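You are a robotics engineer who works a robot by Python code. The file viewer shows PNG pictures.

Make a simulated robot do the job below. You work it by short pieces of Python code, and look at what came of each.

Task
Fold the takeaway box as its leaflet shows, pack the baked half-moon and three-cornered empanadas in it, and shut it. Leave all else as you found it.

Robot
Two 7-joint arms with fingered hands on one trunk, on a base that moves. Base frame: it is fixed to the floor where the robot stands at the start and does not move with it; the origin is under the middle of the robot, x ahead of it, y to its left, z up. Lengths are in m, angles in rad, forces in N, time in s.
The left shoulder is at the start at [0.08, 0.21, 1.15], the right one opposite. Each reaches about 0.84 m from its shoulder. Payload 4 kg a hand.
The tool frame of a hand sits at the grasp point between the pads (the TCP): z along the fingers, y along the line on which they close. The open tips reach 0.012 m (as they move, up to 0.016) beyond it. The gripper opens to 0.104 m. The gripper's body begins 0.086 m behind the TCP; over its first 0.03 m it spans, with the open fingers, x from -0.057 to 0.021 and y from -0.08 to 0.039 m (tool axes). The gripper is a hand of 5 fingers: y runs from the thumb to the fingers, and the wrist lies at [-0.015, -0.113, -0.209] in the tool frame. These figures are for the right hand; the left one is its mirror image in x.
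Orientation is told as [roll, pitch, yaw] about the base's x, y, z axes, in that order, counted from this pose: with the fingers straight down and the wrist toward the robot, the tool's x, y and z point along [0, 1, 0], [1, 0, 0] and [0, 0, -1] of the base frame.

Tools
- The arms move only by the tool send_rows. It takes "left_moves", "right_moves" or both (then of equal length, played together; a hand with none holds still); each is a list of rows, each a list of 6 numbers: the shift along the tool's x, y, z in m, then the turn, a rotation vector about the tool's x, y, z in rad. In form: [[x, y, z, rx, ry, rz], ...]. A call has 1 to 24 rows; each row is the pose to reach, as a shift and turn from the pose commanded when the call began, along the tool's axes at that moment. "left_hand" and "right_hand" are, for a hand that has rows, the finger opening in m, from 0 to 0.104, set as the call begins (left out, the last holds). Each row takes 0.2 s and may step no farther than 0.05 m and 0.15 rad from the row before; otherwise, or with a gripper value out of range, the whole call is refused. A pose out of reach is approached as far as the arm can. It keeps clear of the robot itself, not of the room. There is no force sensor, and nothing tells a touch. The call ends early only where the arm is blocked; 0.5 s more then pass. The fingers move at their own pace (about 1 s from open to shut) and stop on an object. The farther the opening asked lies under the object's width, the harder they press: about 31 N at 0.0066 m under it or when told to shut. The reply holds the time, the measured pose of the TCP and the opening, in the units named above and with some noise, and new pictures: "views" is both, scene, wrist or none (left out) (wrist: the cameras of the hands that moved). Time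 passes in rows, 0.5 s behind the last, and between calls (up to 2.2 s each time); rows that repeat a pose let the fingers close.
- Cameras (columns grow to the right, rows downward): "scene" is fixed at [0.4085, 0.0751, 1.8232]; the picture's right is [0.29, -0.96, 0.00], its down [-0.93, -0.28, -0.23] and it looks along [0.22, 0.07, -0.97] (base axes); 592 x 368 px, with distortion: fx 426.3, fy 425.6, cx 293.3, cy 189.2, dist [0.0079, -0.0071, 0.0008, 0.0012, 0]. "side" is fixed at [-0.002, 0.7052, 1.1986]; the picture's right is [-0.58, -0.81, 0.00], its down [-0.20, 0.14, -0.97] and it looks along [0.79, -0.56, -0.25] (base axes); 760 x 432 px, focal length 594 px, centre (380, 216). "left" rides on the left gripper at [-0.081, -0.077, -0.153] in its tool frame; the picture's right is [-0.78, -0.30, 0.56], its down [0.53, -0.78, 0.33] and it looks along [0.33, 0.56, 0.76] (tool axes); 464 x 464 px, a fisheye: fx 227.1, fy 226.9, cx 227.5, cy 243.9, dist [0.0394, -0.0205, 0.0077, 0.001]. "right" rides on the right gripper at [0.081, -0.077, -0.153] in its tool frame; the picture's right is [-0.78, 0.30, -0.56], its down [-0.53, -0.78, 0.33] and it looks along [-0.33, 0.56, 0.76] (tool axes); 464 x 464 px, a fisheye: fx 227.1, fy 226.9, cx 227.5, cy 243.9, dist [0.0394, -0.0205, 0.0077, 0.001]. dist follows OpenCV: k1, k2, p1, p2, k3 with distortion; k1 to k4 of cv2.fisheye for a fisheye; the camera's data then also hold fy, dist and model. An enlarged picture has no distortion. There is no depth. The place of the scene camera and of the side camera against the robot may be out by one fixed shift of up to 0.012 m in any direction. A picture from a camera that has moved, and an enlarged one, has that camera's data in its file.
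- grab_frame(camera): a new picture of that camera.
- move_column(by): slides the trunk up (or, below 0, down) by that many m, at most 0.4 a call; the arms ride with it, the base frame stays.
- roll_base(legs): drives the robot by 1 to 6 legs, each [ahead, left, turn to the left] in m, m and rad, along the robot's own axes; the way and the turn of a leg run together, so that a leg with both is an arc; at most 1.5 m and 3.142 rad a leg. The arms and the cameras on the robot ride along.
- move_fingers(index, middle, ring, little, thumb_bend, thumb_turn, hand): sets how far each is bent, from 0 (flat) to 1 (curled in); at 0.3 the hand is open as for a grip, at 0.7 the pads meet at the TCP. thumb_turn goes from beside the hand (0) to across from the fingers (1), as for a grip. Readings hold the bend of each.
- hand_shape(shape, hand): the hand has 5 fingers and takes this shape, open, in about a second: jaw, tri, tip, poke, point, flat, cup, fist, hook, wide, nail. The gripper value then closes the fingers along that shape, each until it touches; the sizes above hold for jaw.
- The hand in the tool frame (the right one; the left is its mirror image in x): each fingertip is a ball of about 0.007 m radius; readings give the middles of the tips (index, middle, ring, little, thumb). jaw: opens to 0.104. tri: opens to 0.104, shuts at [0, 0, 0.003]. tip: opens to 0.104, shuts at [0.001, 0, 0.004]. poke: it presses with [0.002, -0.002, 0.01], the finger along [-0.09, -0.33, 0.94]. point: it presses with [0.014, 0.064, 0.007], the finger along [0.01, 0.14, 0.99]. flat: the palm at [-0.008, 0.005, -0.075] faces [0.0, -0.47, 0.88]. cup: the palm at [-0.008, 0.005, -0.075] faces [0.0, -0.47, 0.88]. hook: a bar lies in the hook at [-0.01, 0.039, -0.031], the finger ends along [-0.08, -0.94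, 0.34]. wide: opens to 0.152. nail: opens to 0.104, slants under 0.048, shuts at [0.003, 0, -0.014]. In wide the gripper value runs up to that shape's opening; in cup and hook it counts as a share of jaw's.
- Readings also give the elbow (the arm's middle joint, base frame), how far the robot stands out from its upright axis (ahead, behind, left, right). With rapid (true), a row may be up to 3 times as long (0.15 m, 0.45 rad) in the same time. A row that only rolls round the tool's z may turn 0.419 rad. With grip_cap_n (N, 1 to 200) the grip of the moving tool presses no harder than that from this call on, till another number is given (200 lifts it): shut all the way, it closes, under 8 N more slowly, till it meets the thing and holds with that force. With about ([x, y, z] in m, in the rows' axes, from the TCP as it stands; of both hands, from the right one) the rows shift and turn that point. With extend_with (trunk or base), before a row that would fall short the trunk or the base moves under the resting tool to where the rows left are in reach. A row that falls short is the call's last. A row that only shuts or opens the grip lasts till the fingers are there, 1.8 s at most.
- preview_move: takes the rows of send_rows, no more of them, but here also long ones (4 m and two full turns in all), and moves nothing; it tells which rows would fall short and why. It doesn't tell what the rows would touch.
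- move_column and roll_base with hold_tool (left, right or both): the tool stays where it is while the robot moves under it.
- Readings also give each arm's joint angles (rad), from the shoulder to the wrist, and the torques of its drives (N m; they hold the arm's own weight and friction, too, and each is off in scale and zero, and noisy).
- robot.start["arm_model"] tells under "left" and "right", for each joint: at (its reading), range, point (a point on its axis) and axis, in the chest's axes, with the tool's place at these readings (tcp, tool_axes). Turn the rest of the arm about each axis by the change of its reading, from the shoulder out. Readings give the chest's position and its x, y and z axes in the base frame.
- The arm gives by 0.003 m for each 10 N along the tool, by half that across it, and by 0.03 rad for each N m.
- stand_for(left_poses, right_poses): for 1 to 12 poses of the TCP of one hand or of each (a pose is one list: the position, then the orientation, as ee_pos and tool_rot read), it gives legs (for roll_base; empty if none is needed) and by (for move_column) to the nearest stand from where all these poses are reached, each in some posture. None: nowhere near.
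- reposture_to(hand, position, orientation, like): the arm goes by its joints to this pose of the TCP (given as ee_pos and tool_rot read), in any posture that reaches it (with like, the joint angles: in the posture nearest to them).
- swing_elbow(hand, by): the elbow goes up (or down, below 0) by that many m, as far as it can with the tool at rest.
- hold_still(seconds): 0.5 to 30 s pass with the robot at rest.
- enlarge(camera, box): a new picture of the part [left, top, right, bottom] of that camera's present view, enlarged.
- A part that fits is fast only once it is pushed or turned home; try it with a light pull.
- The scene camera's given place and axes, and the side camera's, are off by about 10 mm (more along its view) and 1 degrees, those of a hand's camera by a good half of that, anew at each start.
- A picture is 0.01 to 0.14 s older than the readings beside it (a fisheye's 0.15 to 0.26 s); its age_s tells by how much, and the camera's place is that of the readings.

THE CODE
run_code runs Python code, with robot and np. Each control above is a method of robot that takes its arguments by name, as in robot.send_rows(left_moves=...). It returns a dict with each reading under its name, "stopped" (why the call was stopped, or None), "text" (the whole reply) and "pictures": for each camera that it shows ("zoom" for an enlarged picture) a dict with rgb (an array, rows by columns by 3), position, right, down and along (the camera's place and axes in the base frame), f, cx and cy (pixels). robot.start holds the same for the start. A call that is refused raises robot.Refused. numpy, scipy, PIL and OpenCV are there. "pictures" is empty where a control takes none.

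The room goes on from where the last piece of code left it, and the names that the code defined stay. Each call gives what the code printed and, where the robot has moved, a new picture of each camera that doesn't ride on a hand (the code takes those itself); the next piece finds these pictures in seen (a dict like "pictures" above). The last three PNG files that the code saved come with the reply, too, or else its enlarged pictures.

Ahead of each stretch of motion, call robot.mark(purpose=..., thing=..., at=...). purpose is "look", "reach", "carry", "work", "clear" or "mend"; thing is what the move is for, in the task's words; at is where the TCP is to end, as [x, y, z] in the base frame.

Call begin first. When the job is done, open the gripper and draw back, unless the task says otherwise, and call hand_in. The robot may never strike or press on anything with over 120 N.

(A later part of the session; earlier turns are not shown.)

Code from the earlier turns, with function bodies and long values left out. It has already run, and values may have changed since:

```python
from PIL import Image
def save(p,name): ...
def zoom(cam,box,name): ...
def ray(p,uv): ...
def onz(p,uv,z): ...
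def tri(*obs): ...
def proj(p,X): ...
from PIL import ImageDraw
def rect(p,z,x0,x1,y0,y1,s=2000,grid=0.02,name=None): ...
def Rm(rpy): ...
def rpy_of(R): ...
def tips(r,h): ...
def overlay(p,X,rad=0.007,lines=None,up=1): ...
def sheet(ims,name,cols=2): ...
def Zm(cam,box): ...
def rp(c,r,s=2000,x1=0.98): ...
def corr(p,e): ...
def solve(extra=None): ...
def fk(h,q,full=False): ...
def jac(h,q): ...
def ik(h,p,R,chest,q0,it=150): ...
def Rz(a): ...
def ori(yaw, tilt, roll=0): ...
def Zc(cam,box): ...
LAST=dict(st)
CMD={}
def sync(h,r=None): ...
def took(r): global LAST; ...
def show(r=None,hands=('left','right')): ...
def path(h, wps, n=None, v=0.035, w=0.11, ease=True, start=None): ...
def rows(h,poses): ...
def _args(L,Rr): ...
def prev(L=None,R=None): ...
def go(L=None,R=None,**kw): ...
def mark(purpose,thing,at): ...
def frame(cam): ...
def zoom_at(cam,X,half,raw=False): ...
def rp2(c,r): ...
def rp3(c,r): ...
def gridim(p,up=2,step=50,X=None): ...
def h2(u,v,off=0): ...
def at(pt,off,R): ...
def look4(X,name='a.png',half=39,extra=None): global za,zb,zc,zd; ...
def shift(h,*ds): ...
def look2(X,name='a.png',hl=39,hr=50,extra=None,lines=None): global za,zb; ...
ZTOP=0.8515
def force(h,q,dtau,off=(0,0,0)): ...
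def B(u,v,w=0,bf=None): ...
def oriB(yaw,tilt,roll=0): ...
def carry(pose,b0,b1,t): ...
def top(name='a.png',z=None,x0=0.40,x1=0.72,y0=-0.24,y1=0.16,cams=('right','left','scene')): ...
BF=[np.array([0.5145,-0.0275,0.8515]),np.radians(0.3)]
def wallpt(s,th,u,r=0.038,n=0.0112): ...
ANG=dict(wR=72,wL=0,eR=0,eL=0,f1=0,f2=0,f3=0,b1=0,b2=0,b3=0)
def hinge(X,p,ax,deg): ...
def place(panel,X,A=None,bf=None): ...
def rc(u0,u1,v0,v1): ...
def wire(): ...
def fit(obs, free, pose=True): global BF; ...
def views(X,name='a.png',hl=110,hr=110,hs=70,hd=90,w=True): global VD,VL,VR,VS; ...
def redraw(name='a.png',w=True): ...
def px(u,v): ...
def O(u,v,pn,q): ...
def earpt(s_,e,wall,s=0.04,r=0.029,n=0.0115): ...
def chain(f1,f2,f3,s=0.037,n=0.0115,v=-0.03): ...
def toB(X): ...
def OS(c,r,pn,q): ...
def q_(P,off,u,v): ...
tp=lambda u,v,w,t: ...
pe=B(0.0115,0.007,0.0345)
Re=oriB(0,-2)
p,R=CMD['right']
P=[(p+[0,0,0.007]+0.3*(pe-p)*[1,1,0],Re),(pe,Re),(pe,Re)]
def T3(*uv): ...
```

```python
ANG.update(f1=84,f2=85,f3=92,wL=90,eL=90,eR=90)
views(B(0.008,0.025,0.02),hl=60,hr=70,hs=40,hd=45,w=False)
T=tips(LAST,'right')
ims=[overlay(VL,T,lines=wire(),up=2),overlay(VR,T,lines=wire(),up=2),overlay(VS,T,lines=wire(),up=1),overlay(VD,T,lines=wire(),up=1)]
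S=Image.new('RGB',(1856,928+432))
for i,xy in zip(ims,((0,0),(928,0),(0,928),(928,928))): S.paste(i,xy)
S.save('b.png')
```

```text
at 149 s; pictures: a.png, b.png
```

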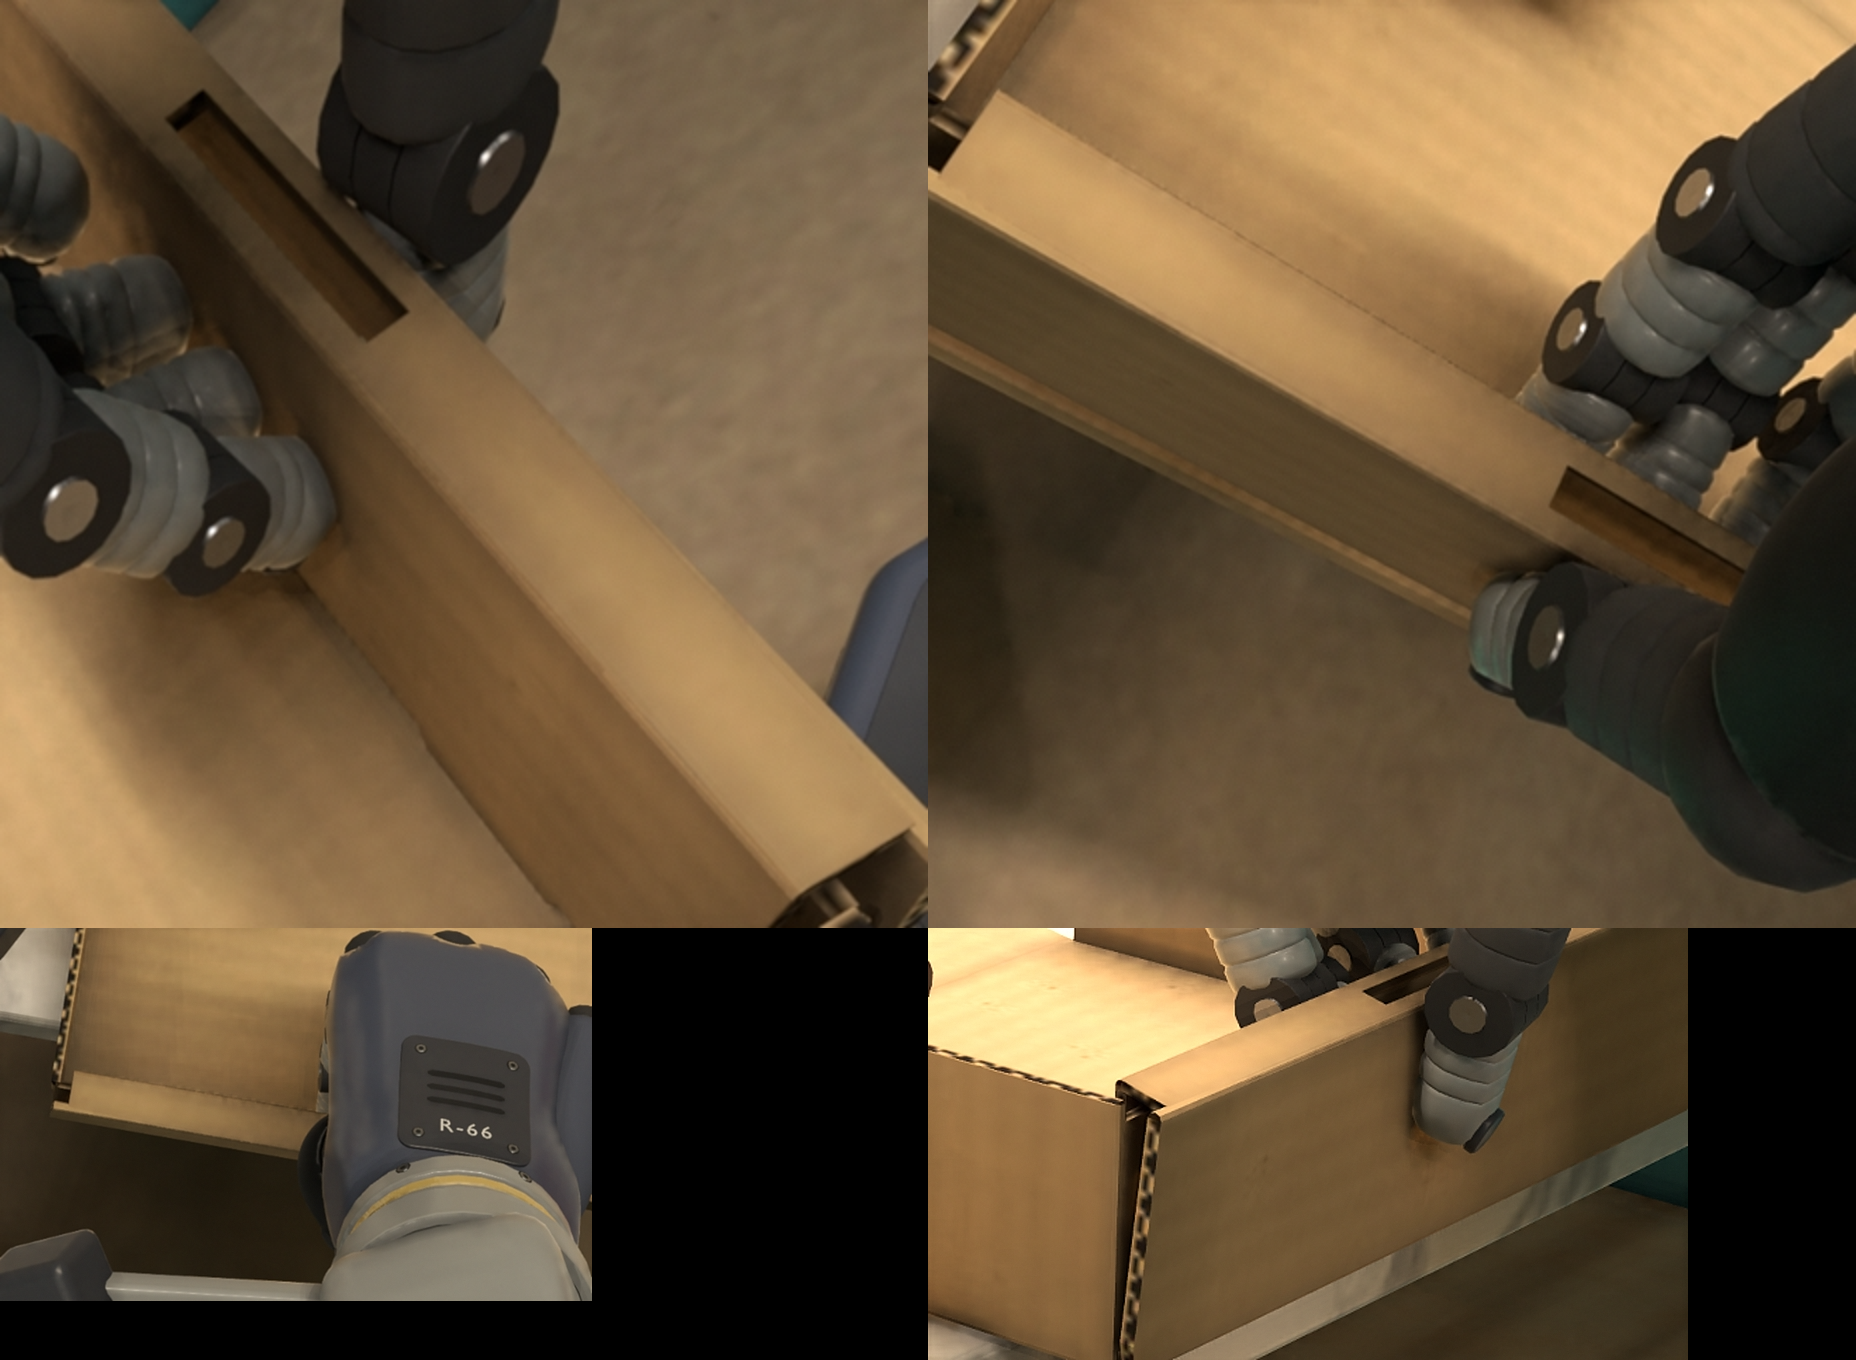

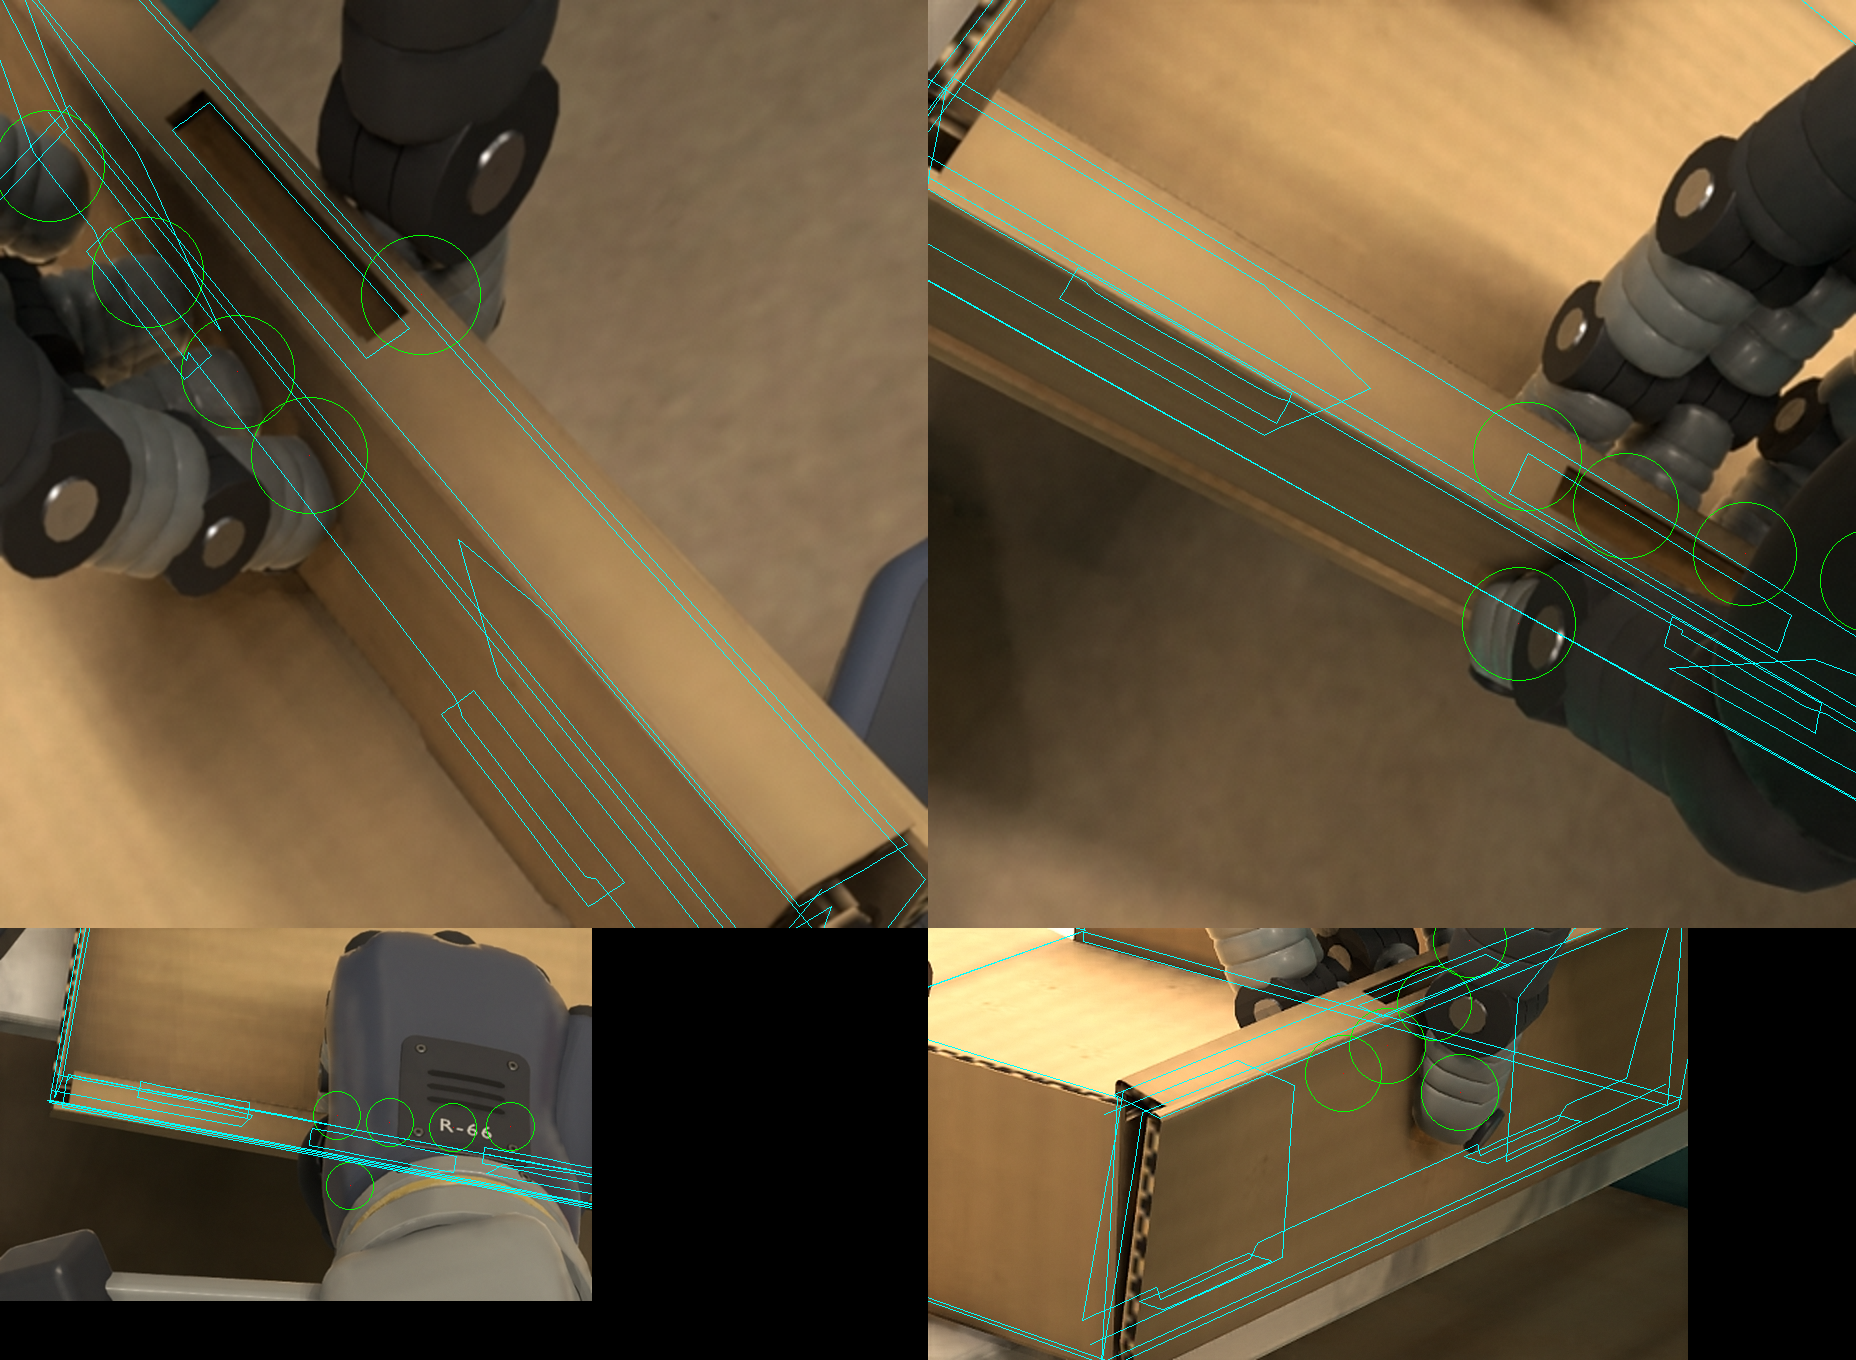

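```python
def enh(p,up=2,lo=2,hi=98):
    a=np.asarray(p['rgb']).astype(float); g=a.mean(2); l,h=np.percentile(g[g>70],[lo,hi])
    I=Image.fromarray(np.clip((g-l)/(h-l)*255,0,255).astype(np.uint8)).convert('RGB'); return I.resize((I.width*up,I.height*up),Image.BICUBIC)
A1=zoom_at('scene',B(0.008,0.062,0.02),18);A2=zoom_at('scene',B(0.008,-0.08,0.02),18)
S=Image.new('RGB',(1184,1492));S.paste(enh(A1),(0,0));S.paste(enh(A2),(0,746))
d=ImageDraw.Draw(S)
for A,oy,vv in ((A1,0,0.06),(A2,746,-0.08)):
    for u in (0.005,0.010,0.015,0.02):
        q=(proj(A,B(u,vv,0))[0]+.5)*2-.5; d.ellipse([q[0]-2,q[1]+oy-2,q[0]+2,q[1]+oy+2],fill=(255,0,0)); d.text((q[0]+5,q[1]+oy-5),str(u),fill=(255,0,0))
S.save('b.png')
```

```text
at 149 s; pictures: b.png
```

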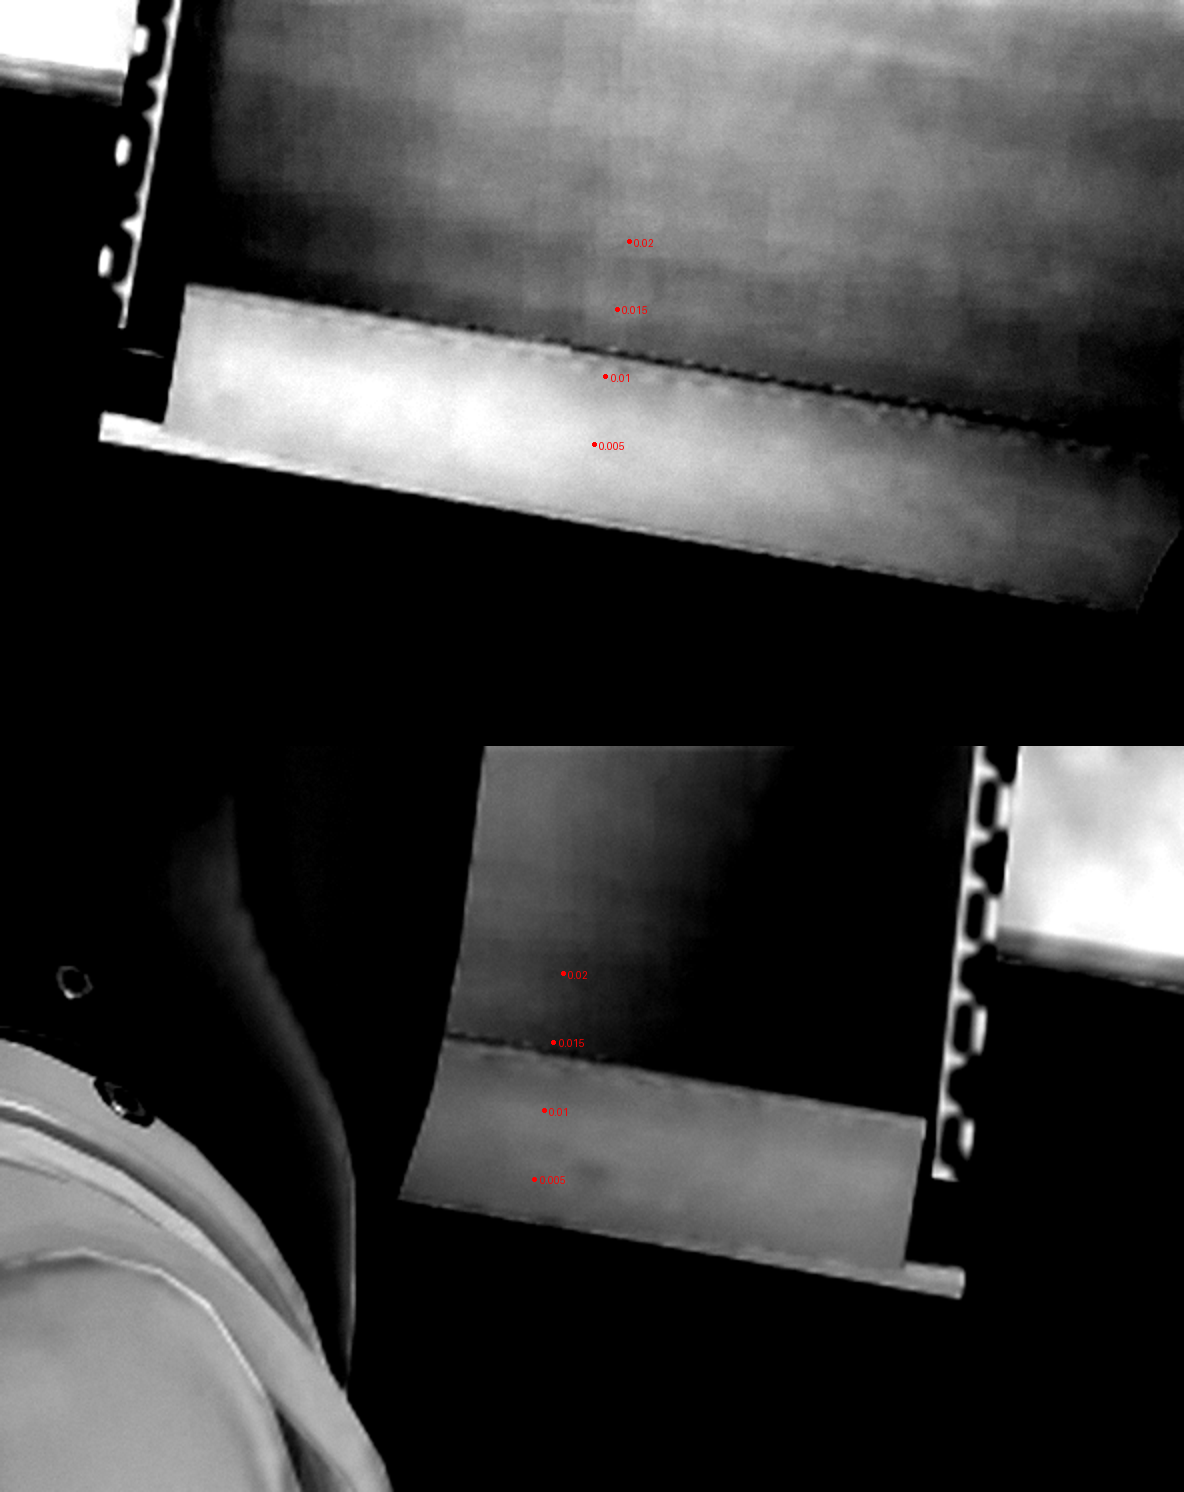

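```python
P=path('right',[(B(0.0165,0.007,0.0335),oriB(0,-2))],n=2,ease=False)
P+=path('right',[(B(0.0160,0.007,0.0255),oriB(0,-8))],n=3,ease=False,start=P[-1])
mark('work','takeaway box: tabs down into their slots',P[-1][0])
r=go(None,P)
show()
print(toB(tips(LAST,'right')).round(4))
views(B(0.008,0.05,0.025),hl=60,hr=70,hs=40,hd=45,w=False)
```

```text
left pos [0.6304 0.0606 0.8536] dev mm [ 2.6  2.7 10.5] drot [-0.025 -0.006  0.001] w 0.0431 nail
   q [0.443, 0.782, -1.15, 1.415, 0.965, -1.471, -0.752] tau [-3.8, 2.22, -2.89, 0.65, 0.32, 0.59, -0.05] elbow [0.4285, 0.3141, 1.0186]
   tips [[-0.0007, 0.0287, -0.014], [0.0089, -0.0035, -0.0468], [0.025, -0.0066, -0.055], [0.0359, -0.0084, -0.0616], [-0.0021, -0.0288, -0.0153]] bend [0.64, 0.93, 0.95, 0.96, 0.42, 1.0]
right pos [ 0.5464 -0.0316  0.8824] dev mm [-0.9 -1.1  5.4] drot [ 0.003 -0.001  0.   ] w 0.0012 jaw
   q [-1.082, 0.131, 0.501, 1.977, 2.861, 1.625, -2.758] tau [-0.29, 4.99, -0.54, 2.59, 0.26, -1.13, 0.07] elbow [0.2507, -0.1863, 0.9362]
   tips [[0.0057, -0.0032, 0.002], [-0.01, -0.0021, -0.0013], [-0.0262, -0.0007, -0.0037], [-0.0422, 0.0018, -0.0114], [-0.0008, -0.0222, 0.0026]] bend [0.72, 0.74, 0.73, 0.72, 0.62, 1.0]
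chest [0.1684, 0.0008, 1.2359] t 151.2
[[ 0.0115  0.0117  0.0294]
 [ 0.0131 -0.004   0.0324]
 [ 0.0148 -0.0202  0.0346]
 [ 0.0184 -0.0362  0.0418]
 [-0.0074  0.0052  0.0314]]
at 151 s; pictures: scene, side, a.png
```

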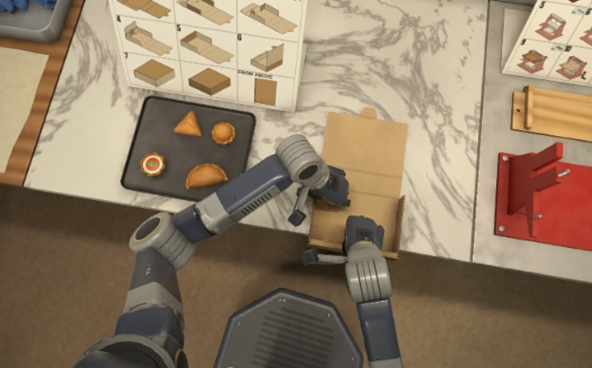

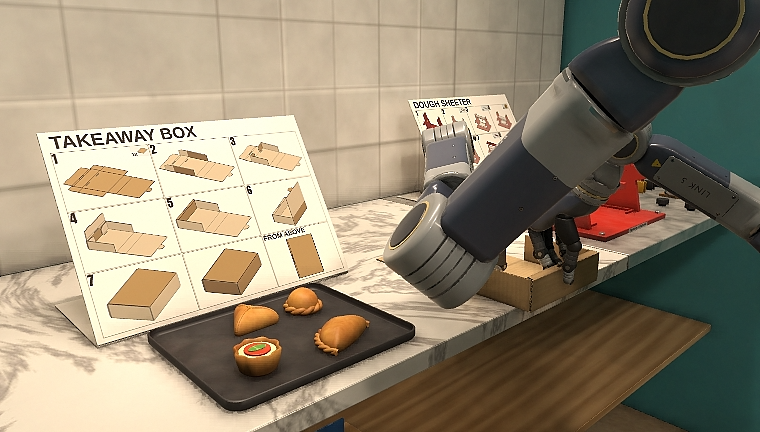

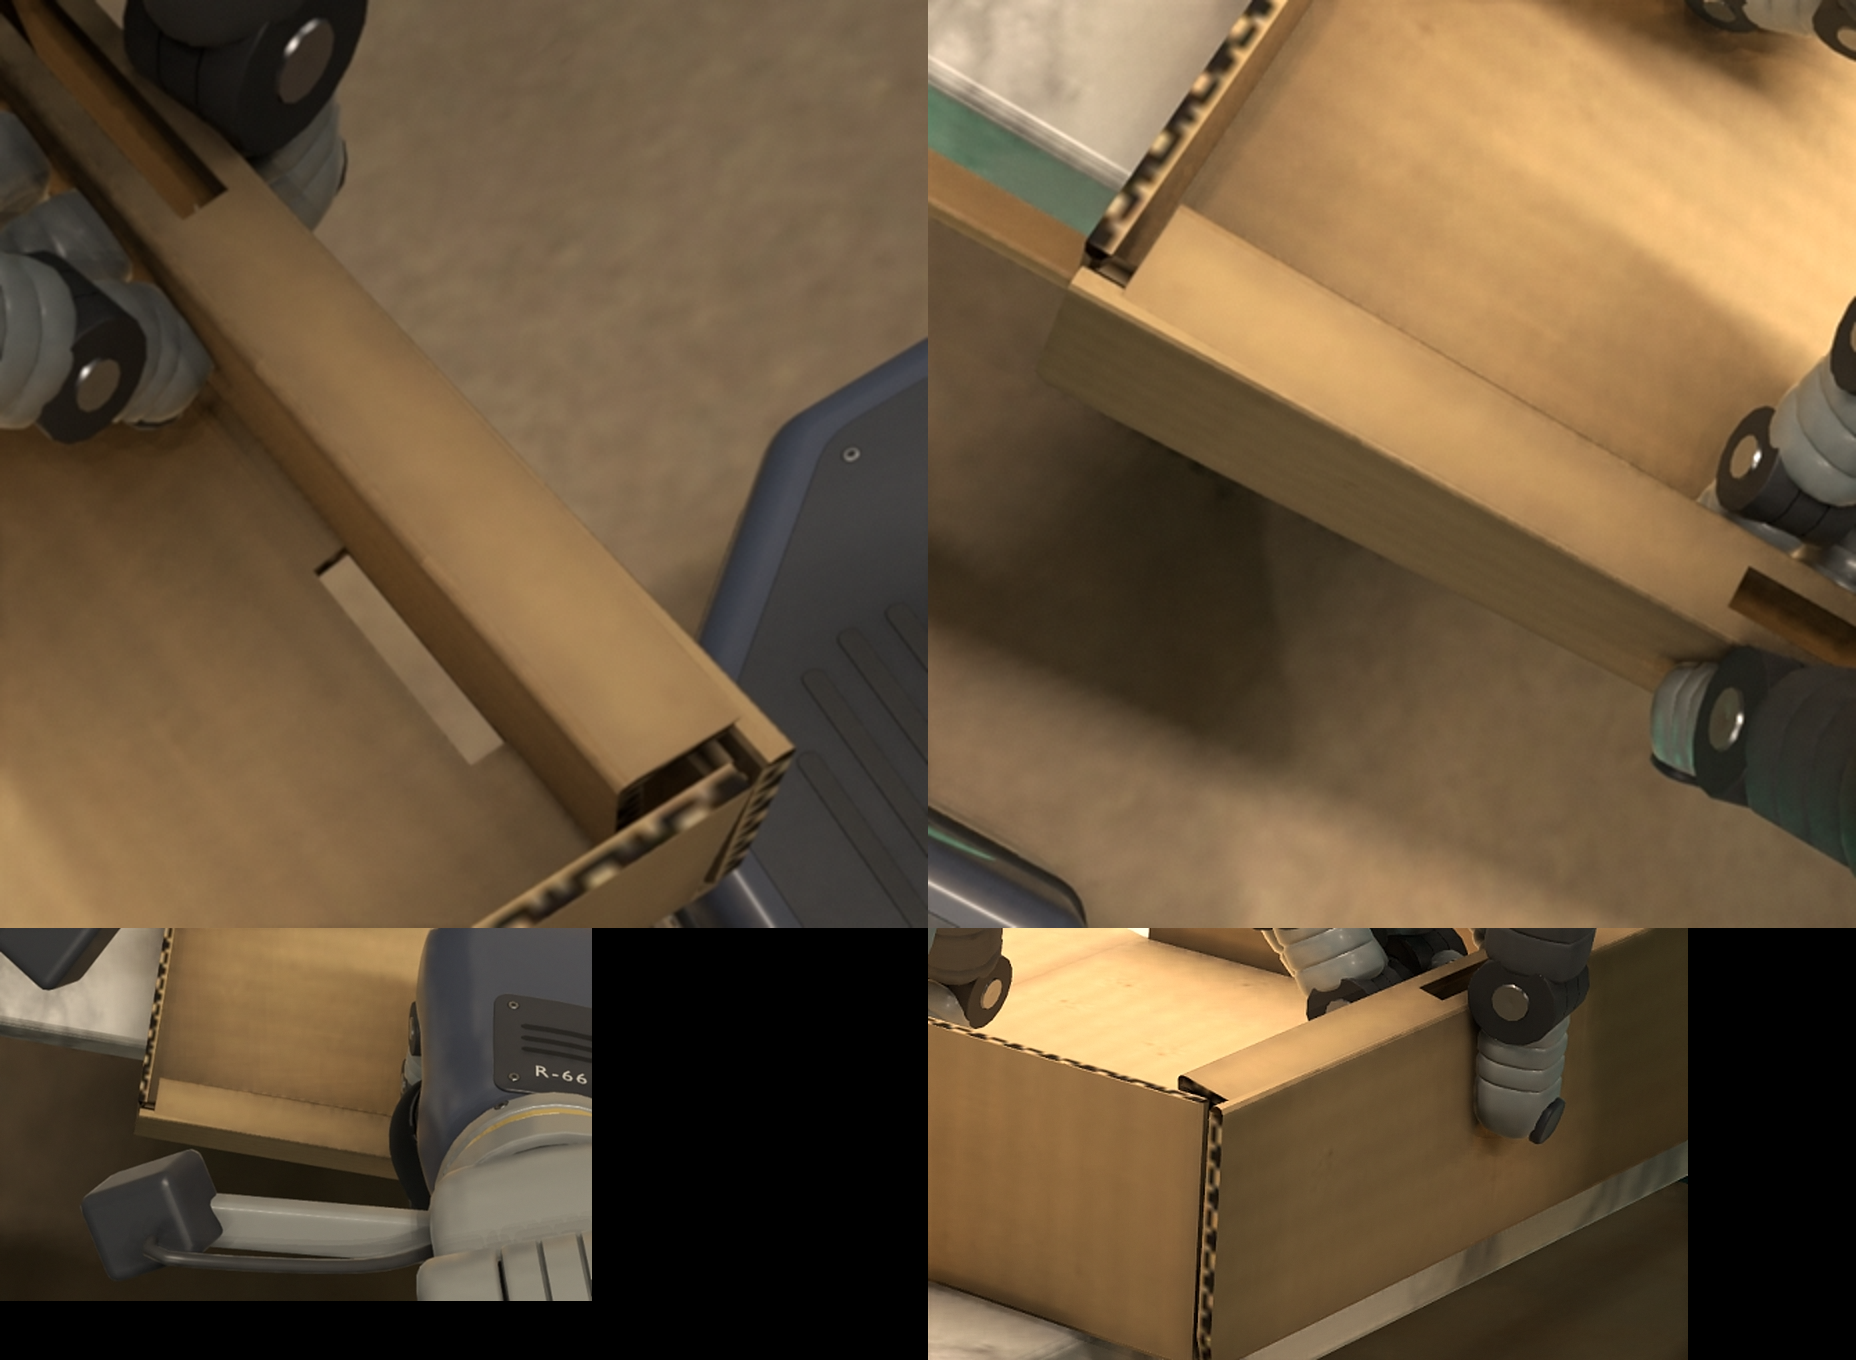

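```python
took(robot.move_fingers(index=0.715,middle=0.715,ring=0.705,little=0.66,hand='right'))
show()
print(toB(tips(LAST,'right')).round(4))
views(B(0.008,0.05,0.025),hl=60,hr=70,hs=40,hd=45,w=False)
```

```text
left pos [0.6305 0.0604 0.8535] dev mm [ 2.7  2.5 10.4] drot [-0.025 -0.004 -0.   ] w 0.0432 nail
   q [0.442, 0.782, -1.15, 1.415, 0.967, -1.471, -0.752] tau [-3.4, 2.64, -3.03, 0.21, -0.02, 0.55, -0.09] elbow [0.4285, 0.3141, 1.0186]
   tips [[-0.0007, 0.0287, -0.014], [0.0089, -0.0035, -0.0468], [0.025, -0.0066, -0.055], [0.0359, -0.0084, -0.0616], [-0.0021, -0.0288, -0.0153]] bend [0.64, 0.93, 0.95, 0.96, 0.42, 1.0]
right pos [ 0.5463 -0.0282  0.8786] dev mm [-1.   2.3  1.6] drot [ 0.    -0.001  0.004] w 0.0157 fingers
   q [-1.084, 0.129, 0.499, 1.969, 2.861, 1.616, -2.752] tau [0.21, 4.96, -0.04, 4.34, -0.31, -0.56, -0.08] elbow [0.2507, -0.1863, 0.9362]
   tips [[0.0058, 0.0022, 0.0029], [-0.0115, 0.0005, -0.0001], [-0.0276, 0.0047, 0.0006], [-0.0434, 0.0151, -0.0123], [-0.0019, -0.0279, 0.0039]] bend [0.71, 0.73, 0.71, 0.66, 0.66, 1.0]
chest [0.1692, 0.0021, 1.2359] t 152.5
[[ 0.017   0.0152  0.0239]
 [ 0.0158 -0.0021  0.0271]
 [ 0.0199 -0.0182  0.0259]
 [ 0.0321 -0.0339  0.0372]
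 [-0.0129  0.0074  0.0271]]
at 152 s; pictures: scene, side, a.png
```

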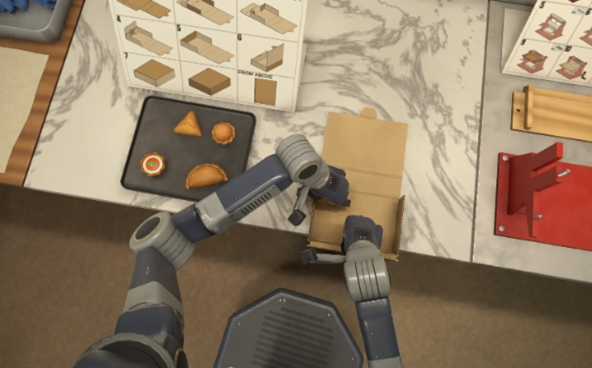

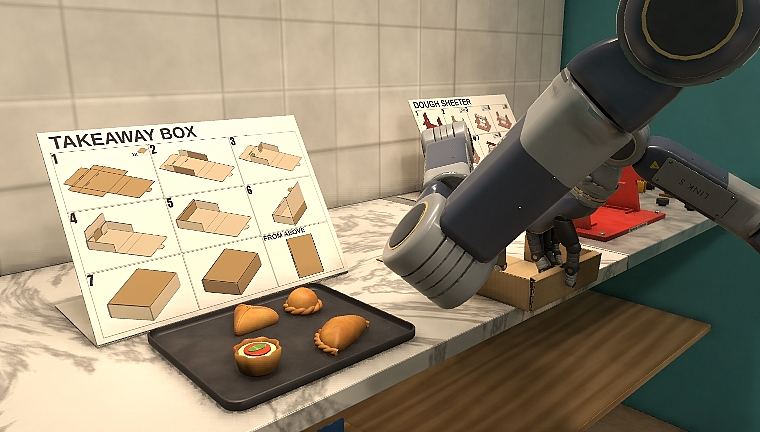

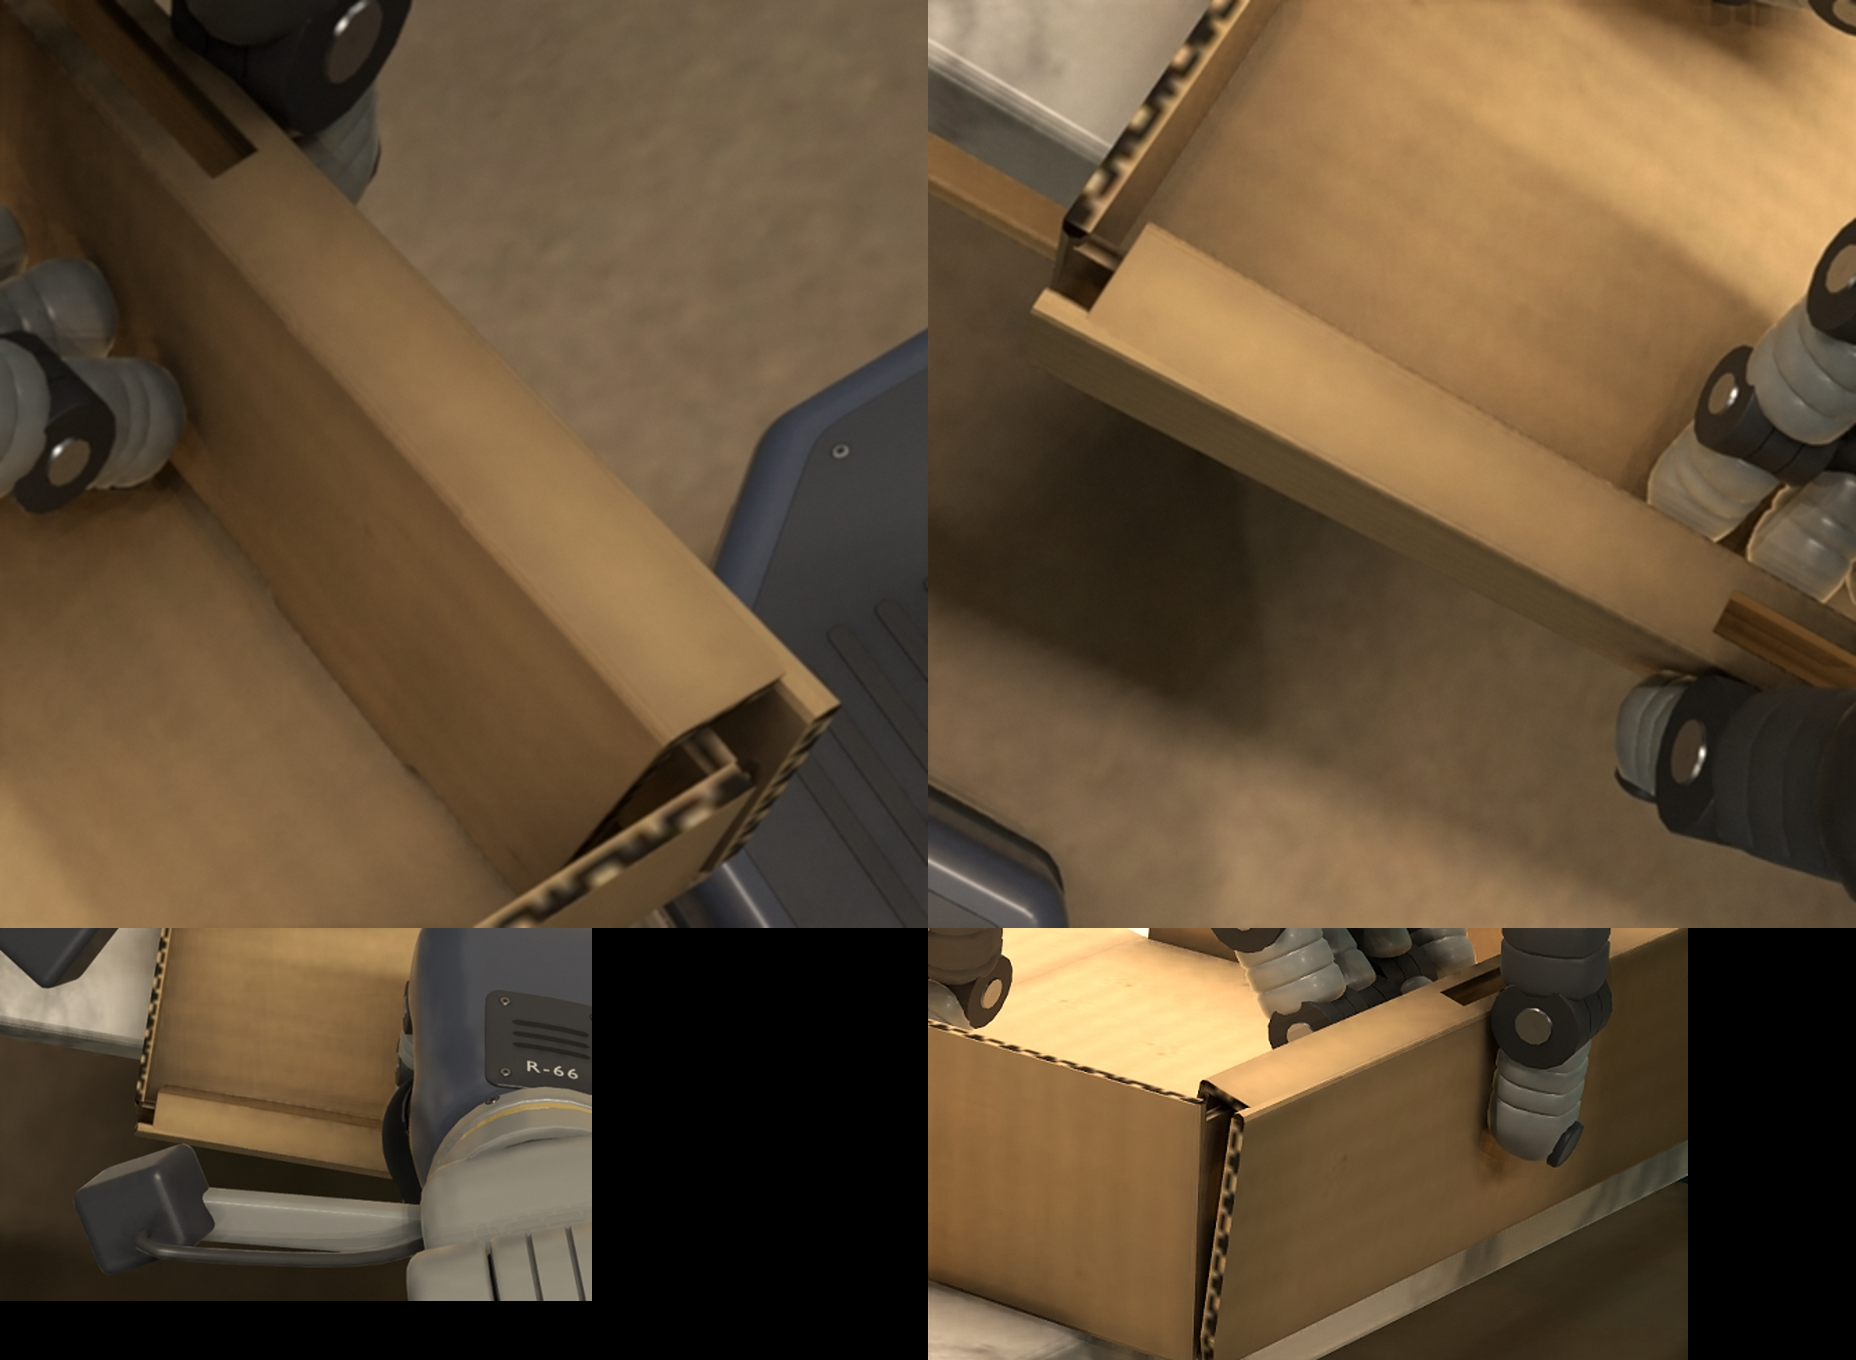

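```python
IXn=np.array([-0.001,0.0275,-0.0142])
U_=Rz(BF[1])@[1,0,0]; V_=Rz(BF[1])@[0,1,0]
SL=0.038
lp=lambda u,v,w,t,y=-85: at(B(u,v,w),IXn,oriB(y,t))
print(toB(CMD['left'][0]+CMD['left'][1]@IXn))
L=path('left',[lp(0.104,0.062,0.035,-15),lp(0.088,0.068,0.068,-3),lp(SL+0.004,0.074,0.066,12)],n=8)
p,R=CMD['right']; p1=p+[0,0,0.002]
Rr=[(p1,R),(p1,R)]+path('right',[(p1+SL*U_,R)],n=5,start=(p1,R))
pv=prev(L,Rr)
pv=prev(L+[lp(SL+0.006,0.074,0.05,12)],Rr)
```

```text
[ 0.104   0.0561 -0.0028]
every row is in reach
left fingertips at the last pose, as now bent (base frame): [[0.566, 0.039, 0.918], [0.568, 0.078, 0.943], [0.583, 0.086, 0.951], [0.594, 0.09, 0.957], [0.554, 0.093, 0.907]]
right fingertips at the last pose, as now bent (base frame): [[0.586, -0.019, 0.876], [0.586, -0.036, 0.879], [0.593, -0.052, 0.879], [0.606, -0.066, 0.889], [0.557, -0.03, 0.879]]
every row is in reach
left fingertips at the last pose, as now bent (base frame): [[0.568, 0.039, 0.902], [0.57, 0.078, 0.927], [0.585, 0.086, 0.935], [0.596, 0.09, 0.941], [0.556, 0.094, 0.891]]
right fingertips at the last pose, as now bent (base frame): [[0.586, -0.019, 0.876], [0.586, -0.036, 0.879], [0.593, -0.052, 0.879], [0.606, -0.066, 0.889], [0.557, -0.03, 0.879]]
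at 152 s; pictures: scene, side
```

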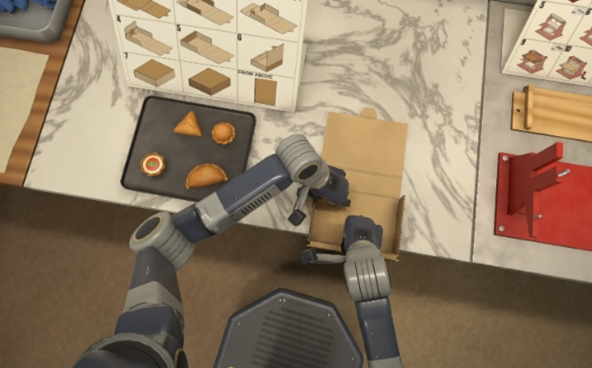

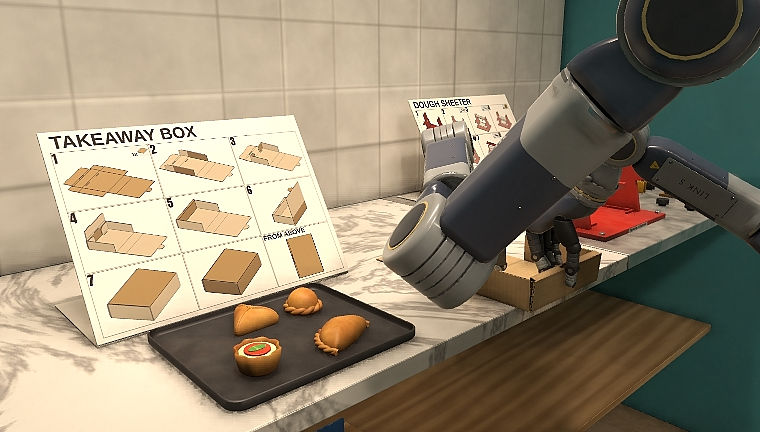

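```python
mark('carry','takeaway box onto the counter, left finger to its rim',Rr[-1][0])
r=go(L,Rr)
show()
BF[0]=BF[0]+SL*U_
ANG.update(f1=84,f2=85,f3=88)
print(toB(tips(LAST,'right')).round(4)); print(toB(tips(LAST,'left')).round(4))
views(B(0.02,0.04,0.035),hl=80,hr=110,hs=60,hd=60,w=True)
```

```text
left pos [0.5618 0.0619 0.8978] dev mm [-0.8 -0.6 -0.1] drot [0.    0.005 0.   ] w 0.0427 nail
   q [0.962, 0.342, -1.14, 1.819, 1.073, -1.496, -0.981] tau [-0.1, 3.7, 0.48, 5.48, 0.85, 0.63, 0.01] elbow [0.2872, 0.2978, 0.9516]
   tips [[-0.0007, 0.0287, -0.014], [0.0089, -0.0035, -0.0468], [0.025, -0.0066, -0.055], [0.0359, -0.0084, -0.0616], [-0.0006, -0.0298, -0.0152]] bend [0.63, 0.93, 0.95, 0.96, 0.42, 1.0]
right pos [ 0.5861 -0.0241  0.8786] dev mm [ 1.   2.5 -0.4] drot [0.001 0.    0.002] w 0.0152 fingers
   q [-1.012, 0.248, 0.515, 1.854, 2.841, 1.583, -2.843] tau [-0.37, 5.51, -0.79, 5.07, -0.21, -0.29, -0.09] elbow [0.2717, -0.1538, 0.9422]
   tips [[0.0058, 0.0022, 0.0029], [-0.0105, 0.0037, 0.0043], [-0.0276, 0.0047, 0.0006], [-0.0434, 0.0151, -0.0123], [-0.0021, -0.0254, 0.0044]] bend [0.71, 0.7, 0.71, 0.66, 0.58, 1.0]
chest [0.1709, 0.0003, 1.2394] t 155.3
[[ 0.019   0.0152  0.0239]
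 [ 0.0203 -0.0011  0.0223]
 [ 0.0219 -0.0182  0.0258]
 [ 0.034  -0.034   0.0371]
 [-0.0085  0.0072  0.0263]]
[[ 0.0036  0.0723  0.0659]
 [ 0.01    0.1113  0.0913]
 [ 0.0256  0.1174  0.0986]
 [ 0.0362  0.1214  0.1047]
 [-0.0013  0.1295  0.055 ]]
at 155 s; pictures: scene, side, a.png
```

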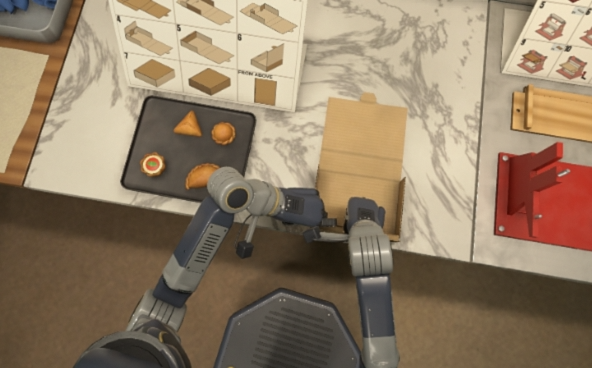

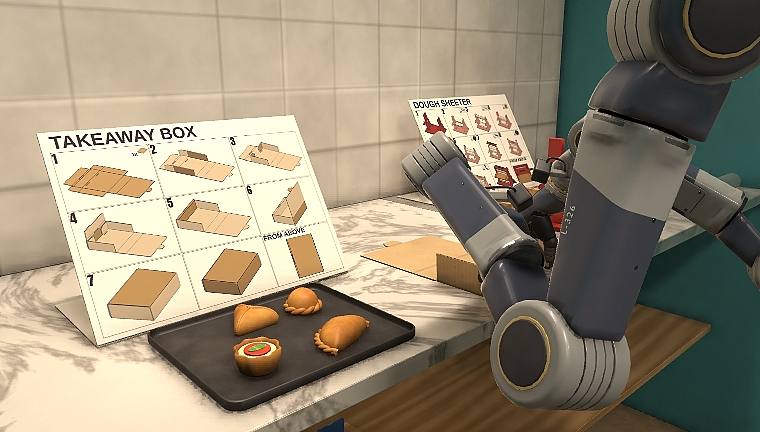

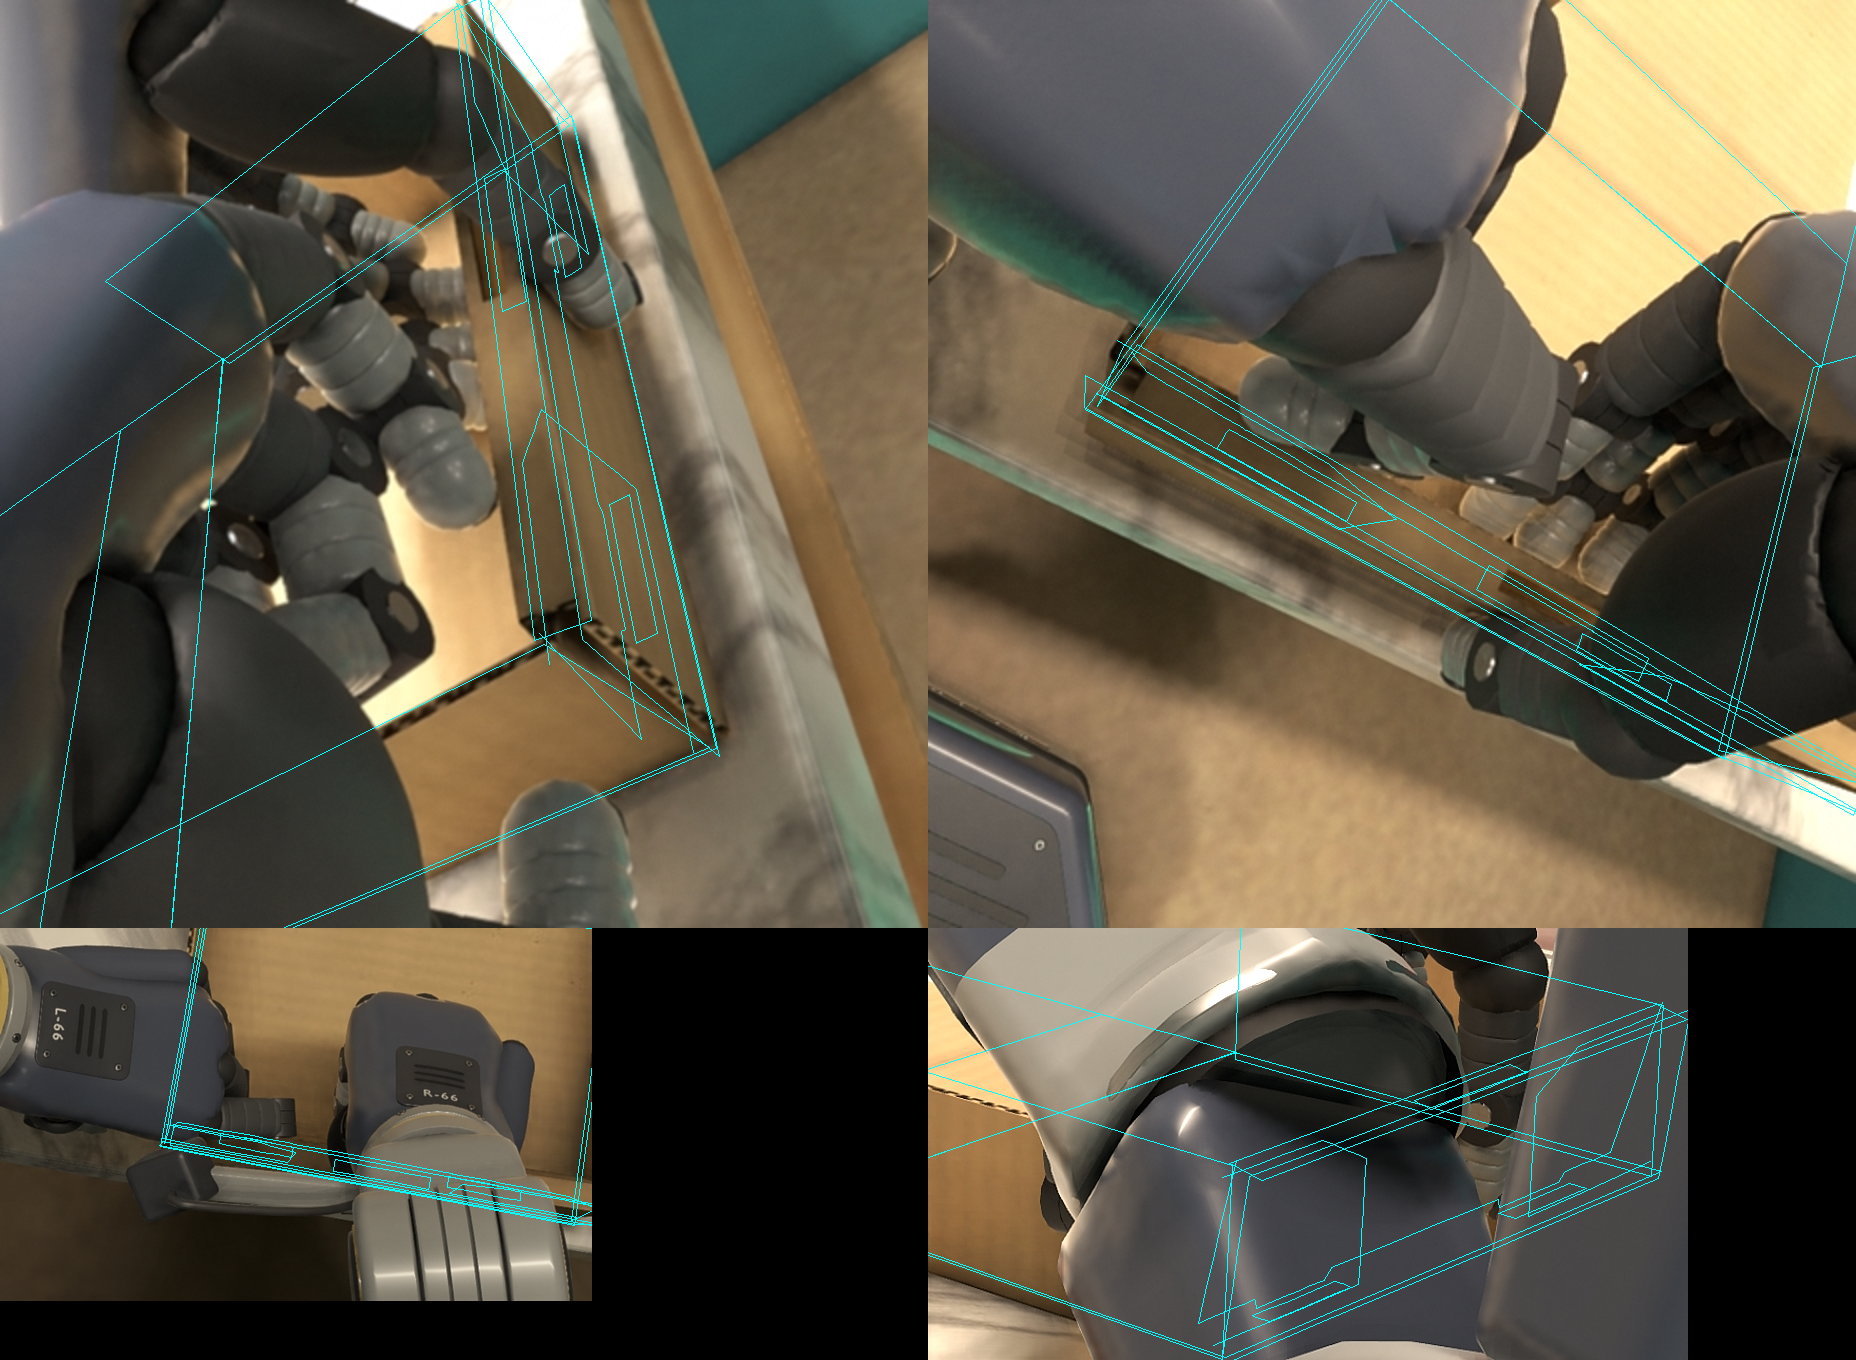

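```python
o_old=[O(549,643,'wL',(0.002,0.146,-0.003)),O(727,731,'f1',(-0.001,0.097,-0.003)),O(520,622,'f2',(-0.059,0.093,-0.003)),O(1110,352,'wL',(0.002,0.146,-0.003))]
A1=zoom_at('scene',B(0.17,0,0.0),125);A2=zoom_at('left',B(0.004,0.085,0.045),35);A3=zoom_at('right',B(0.004,0.085,0.045),35)
W=wire();T=np.r_[tips(LAST,'left')[:1]]
S=Image.new('RGB',(1856,1674));S.paste(overlay(A2,T,up=2),(0,0));S.paste(overlay(A3,T,up=2),(928,0));S.paste(overlay(A1,None,lines=W,up=2),(0,928));S.save('b.png')
```

```text
at 155 s; pictures: b.png
```

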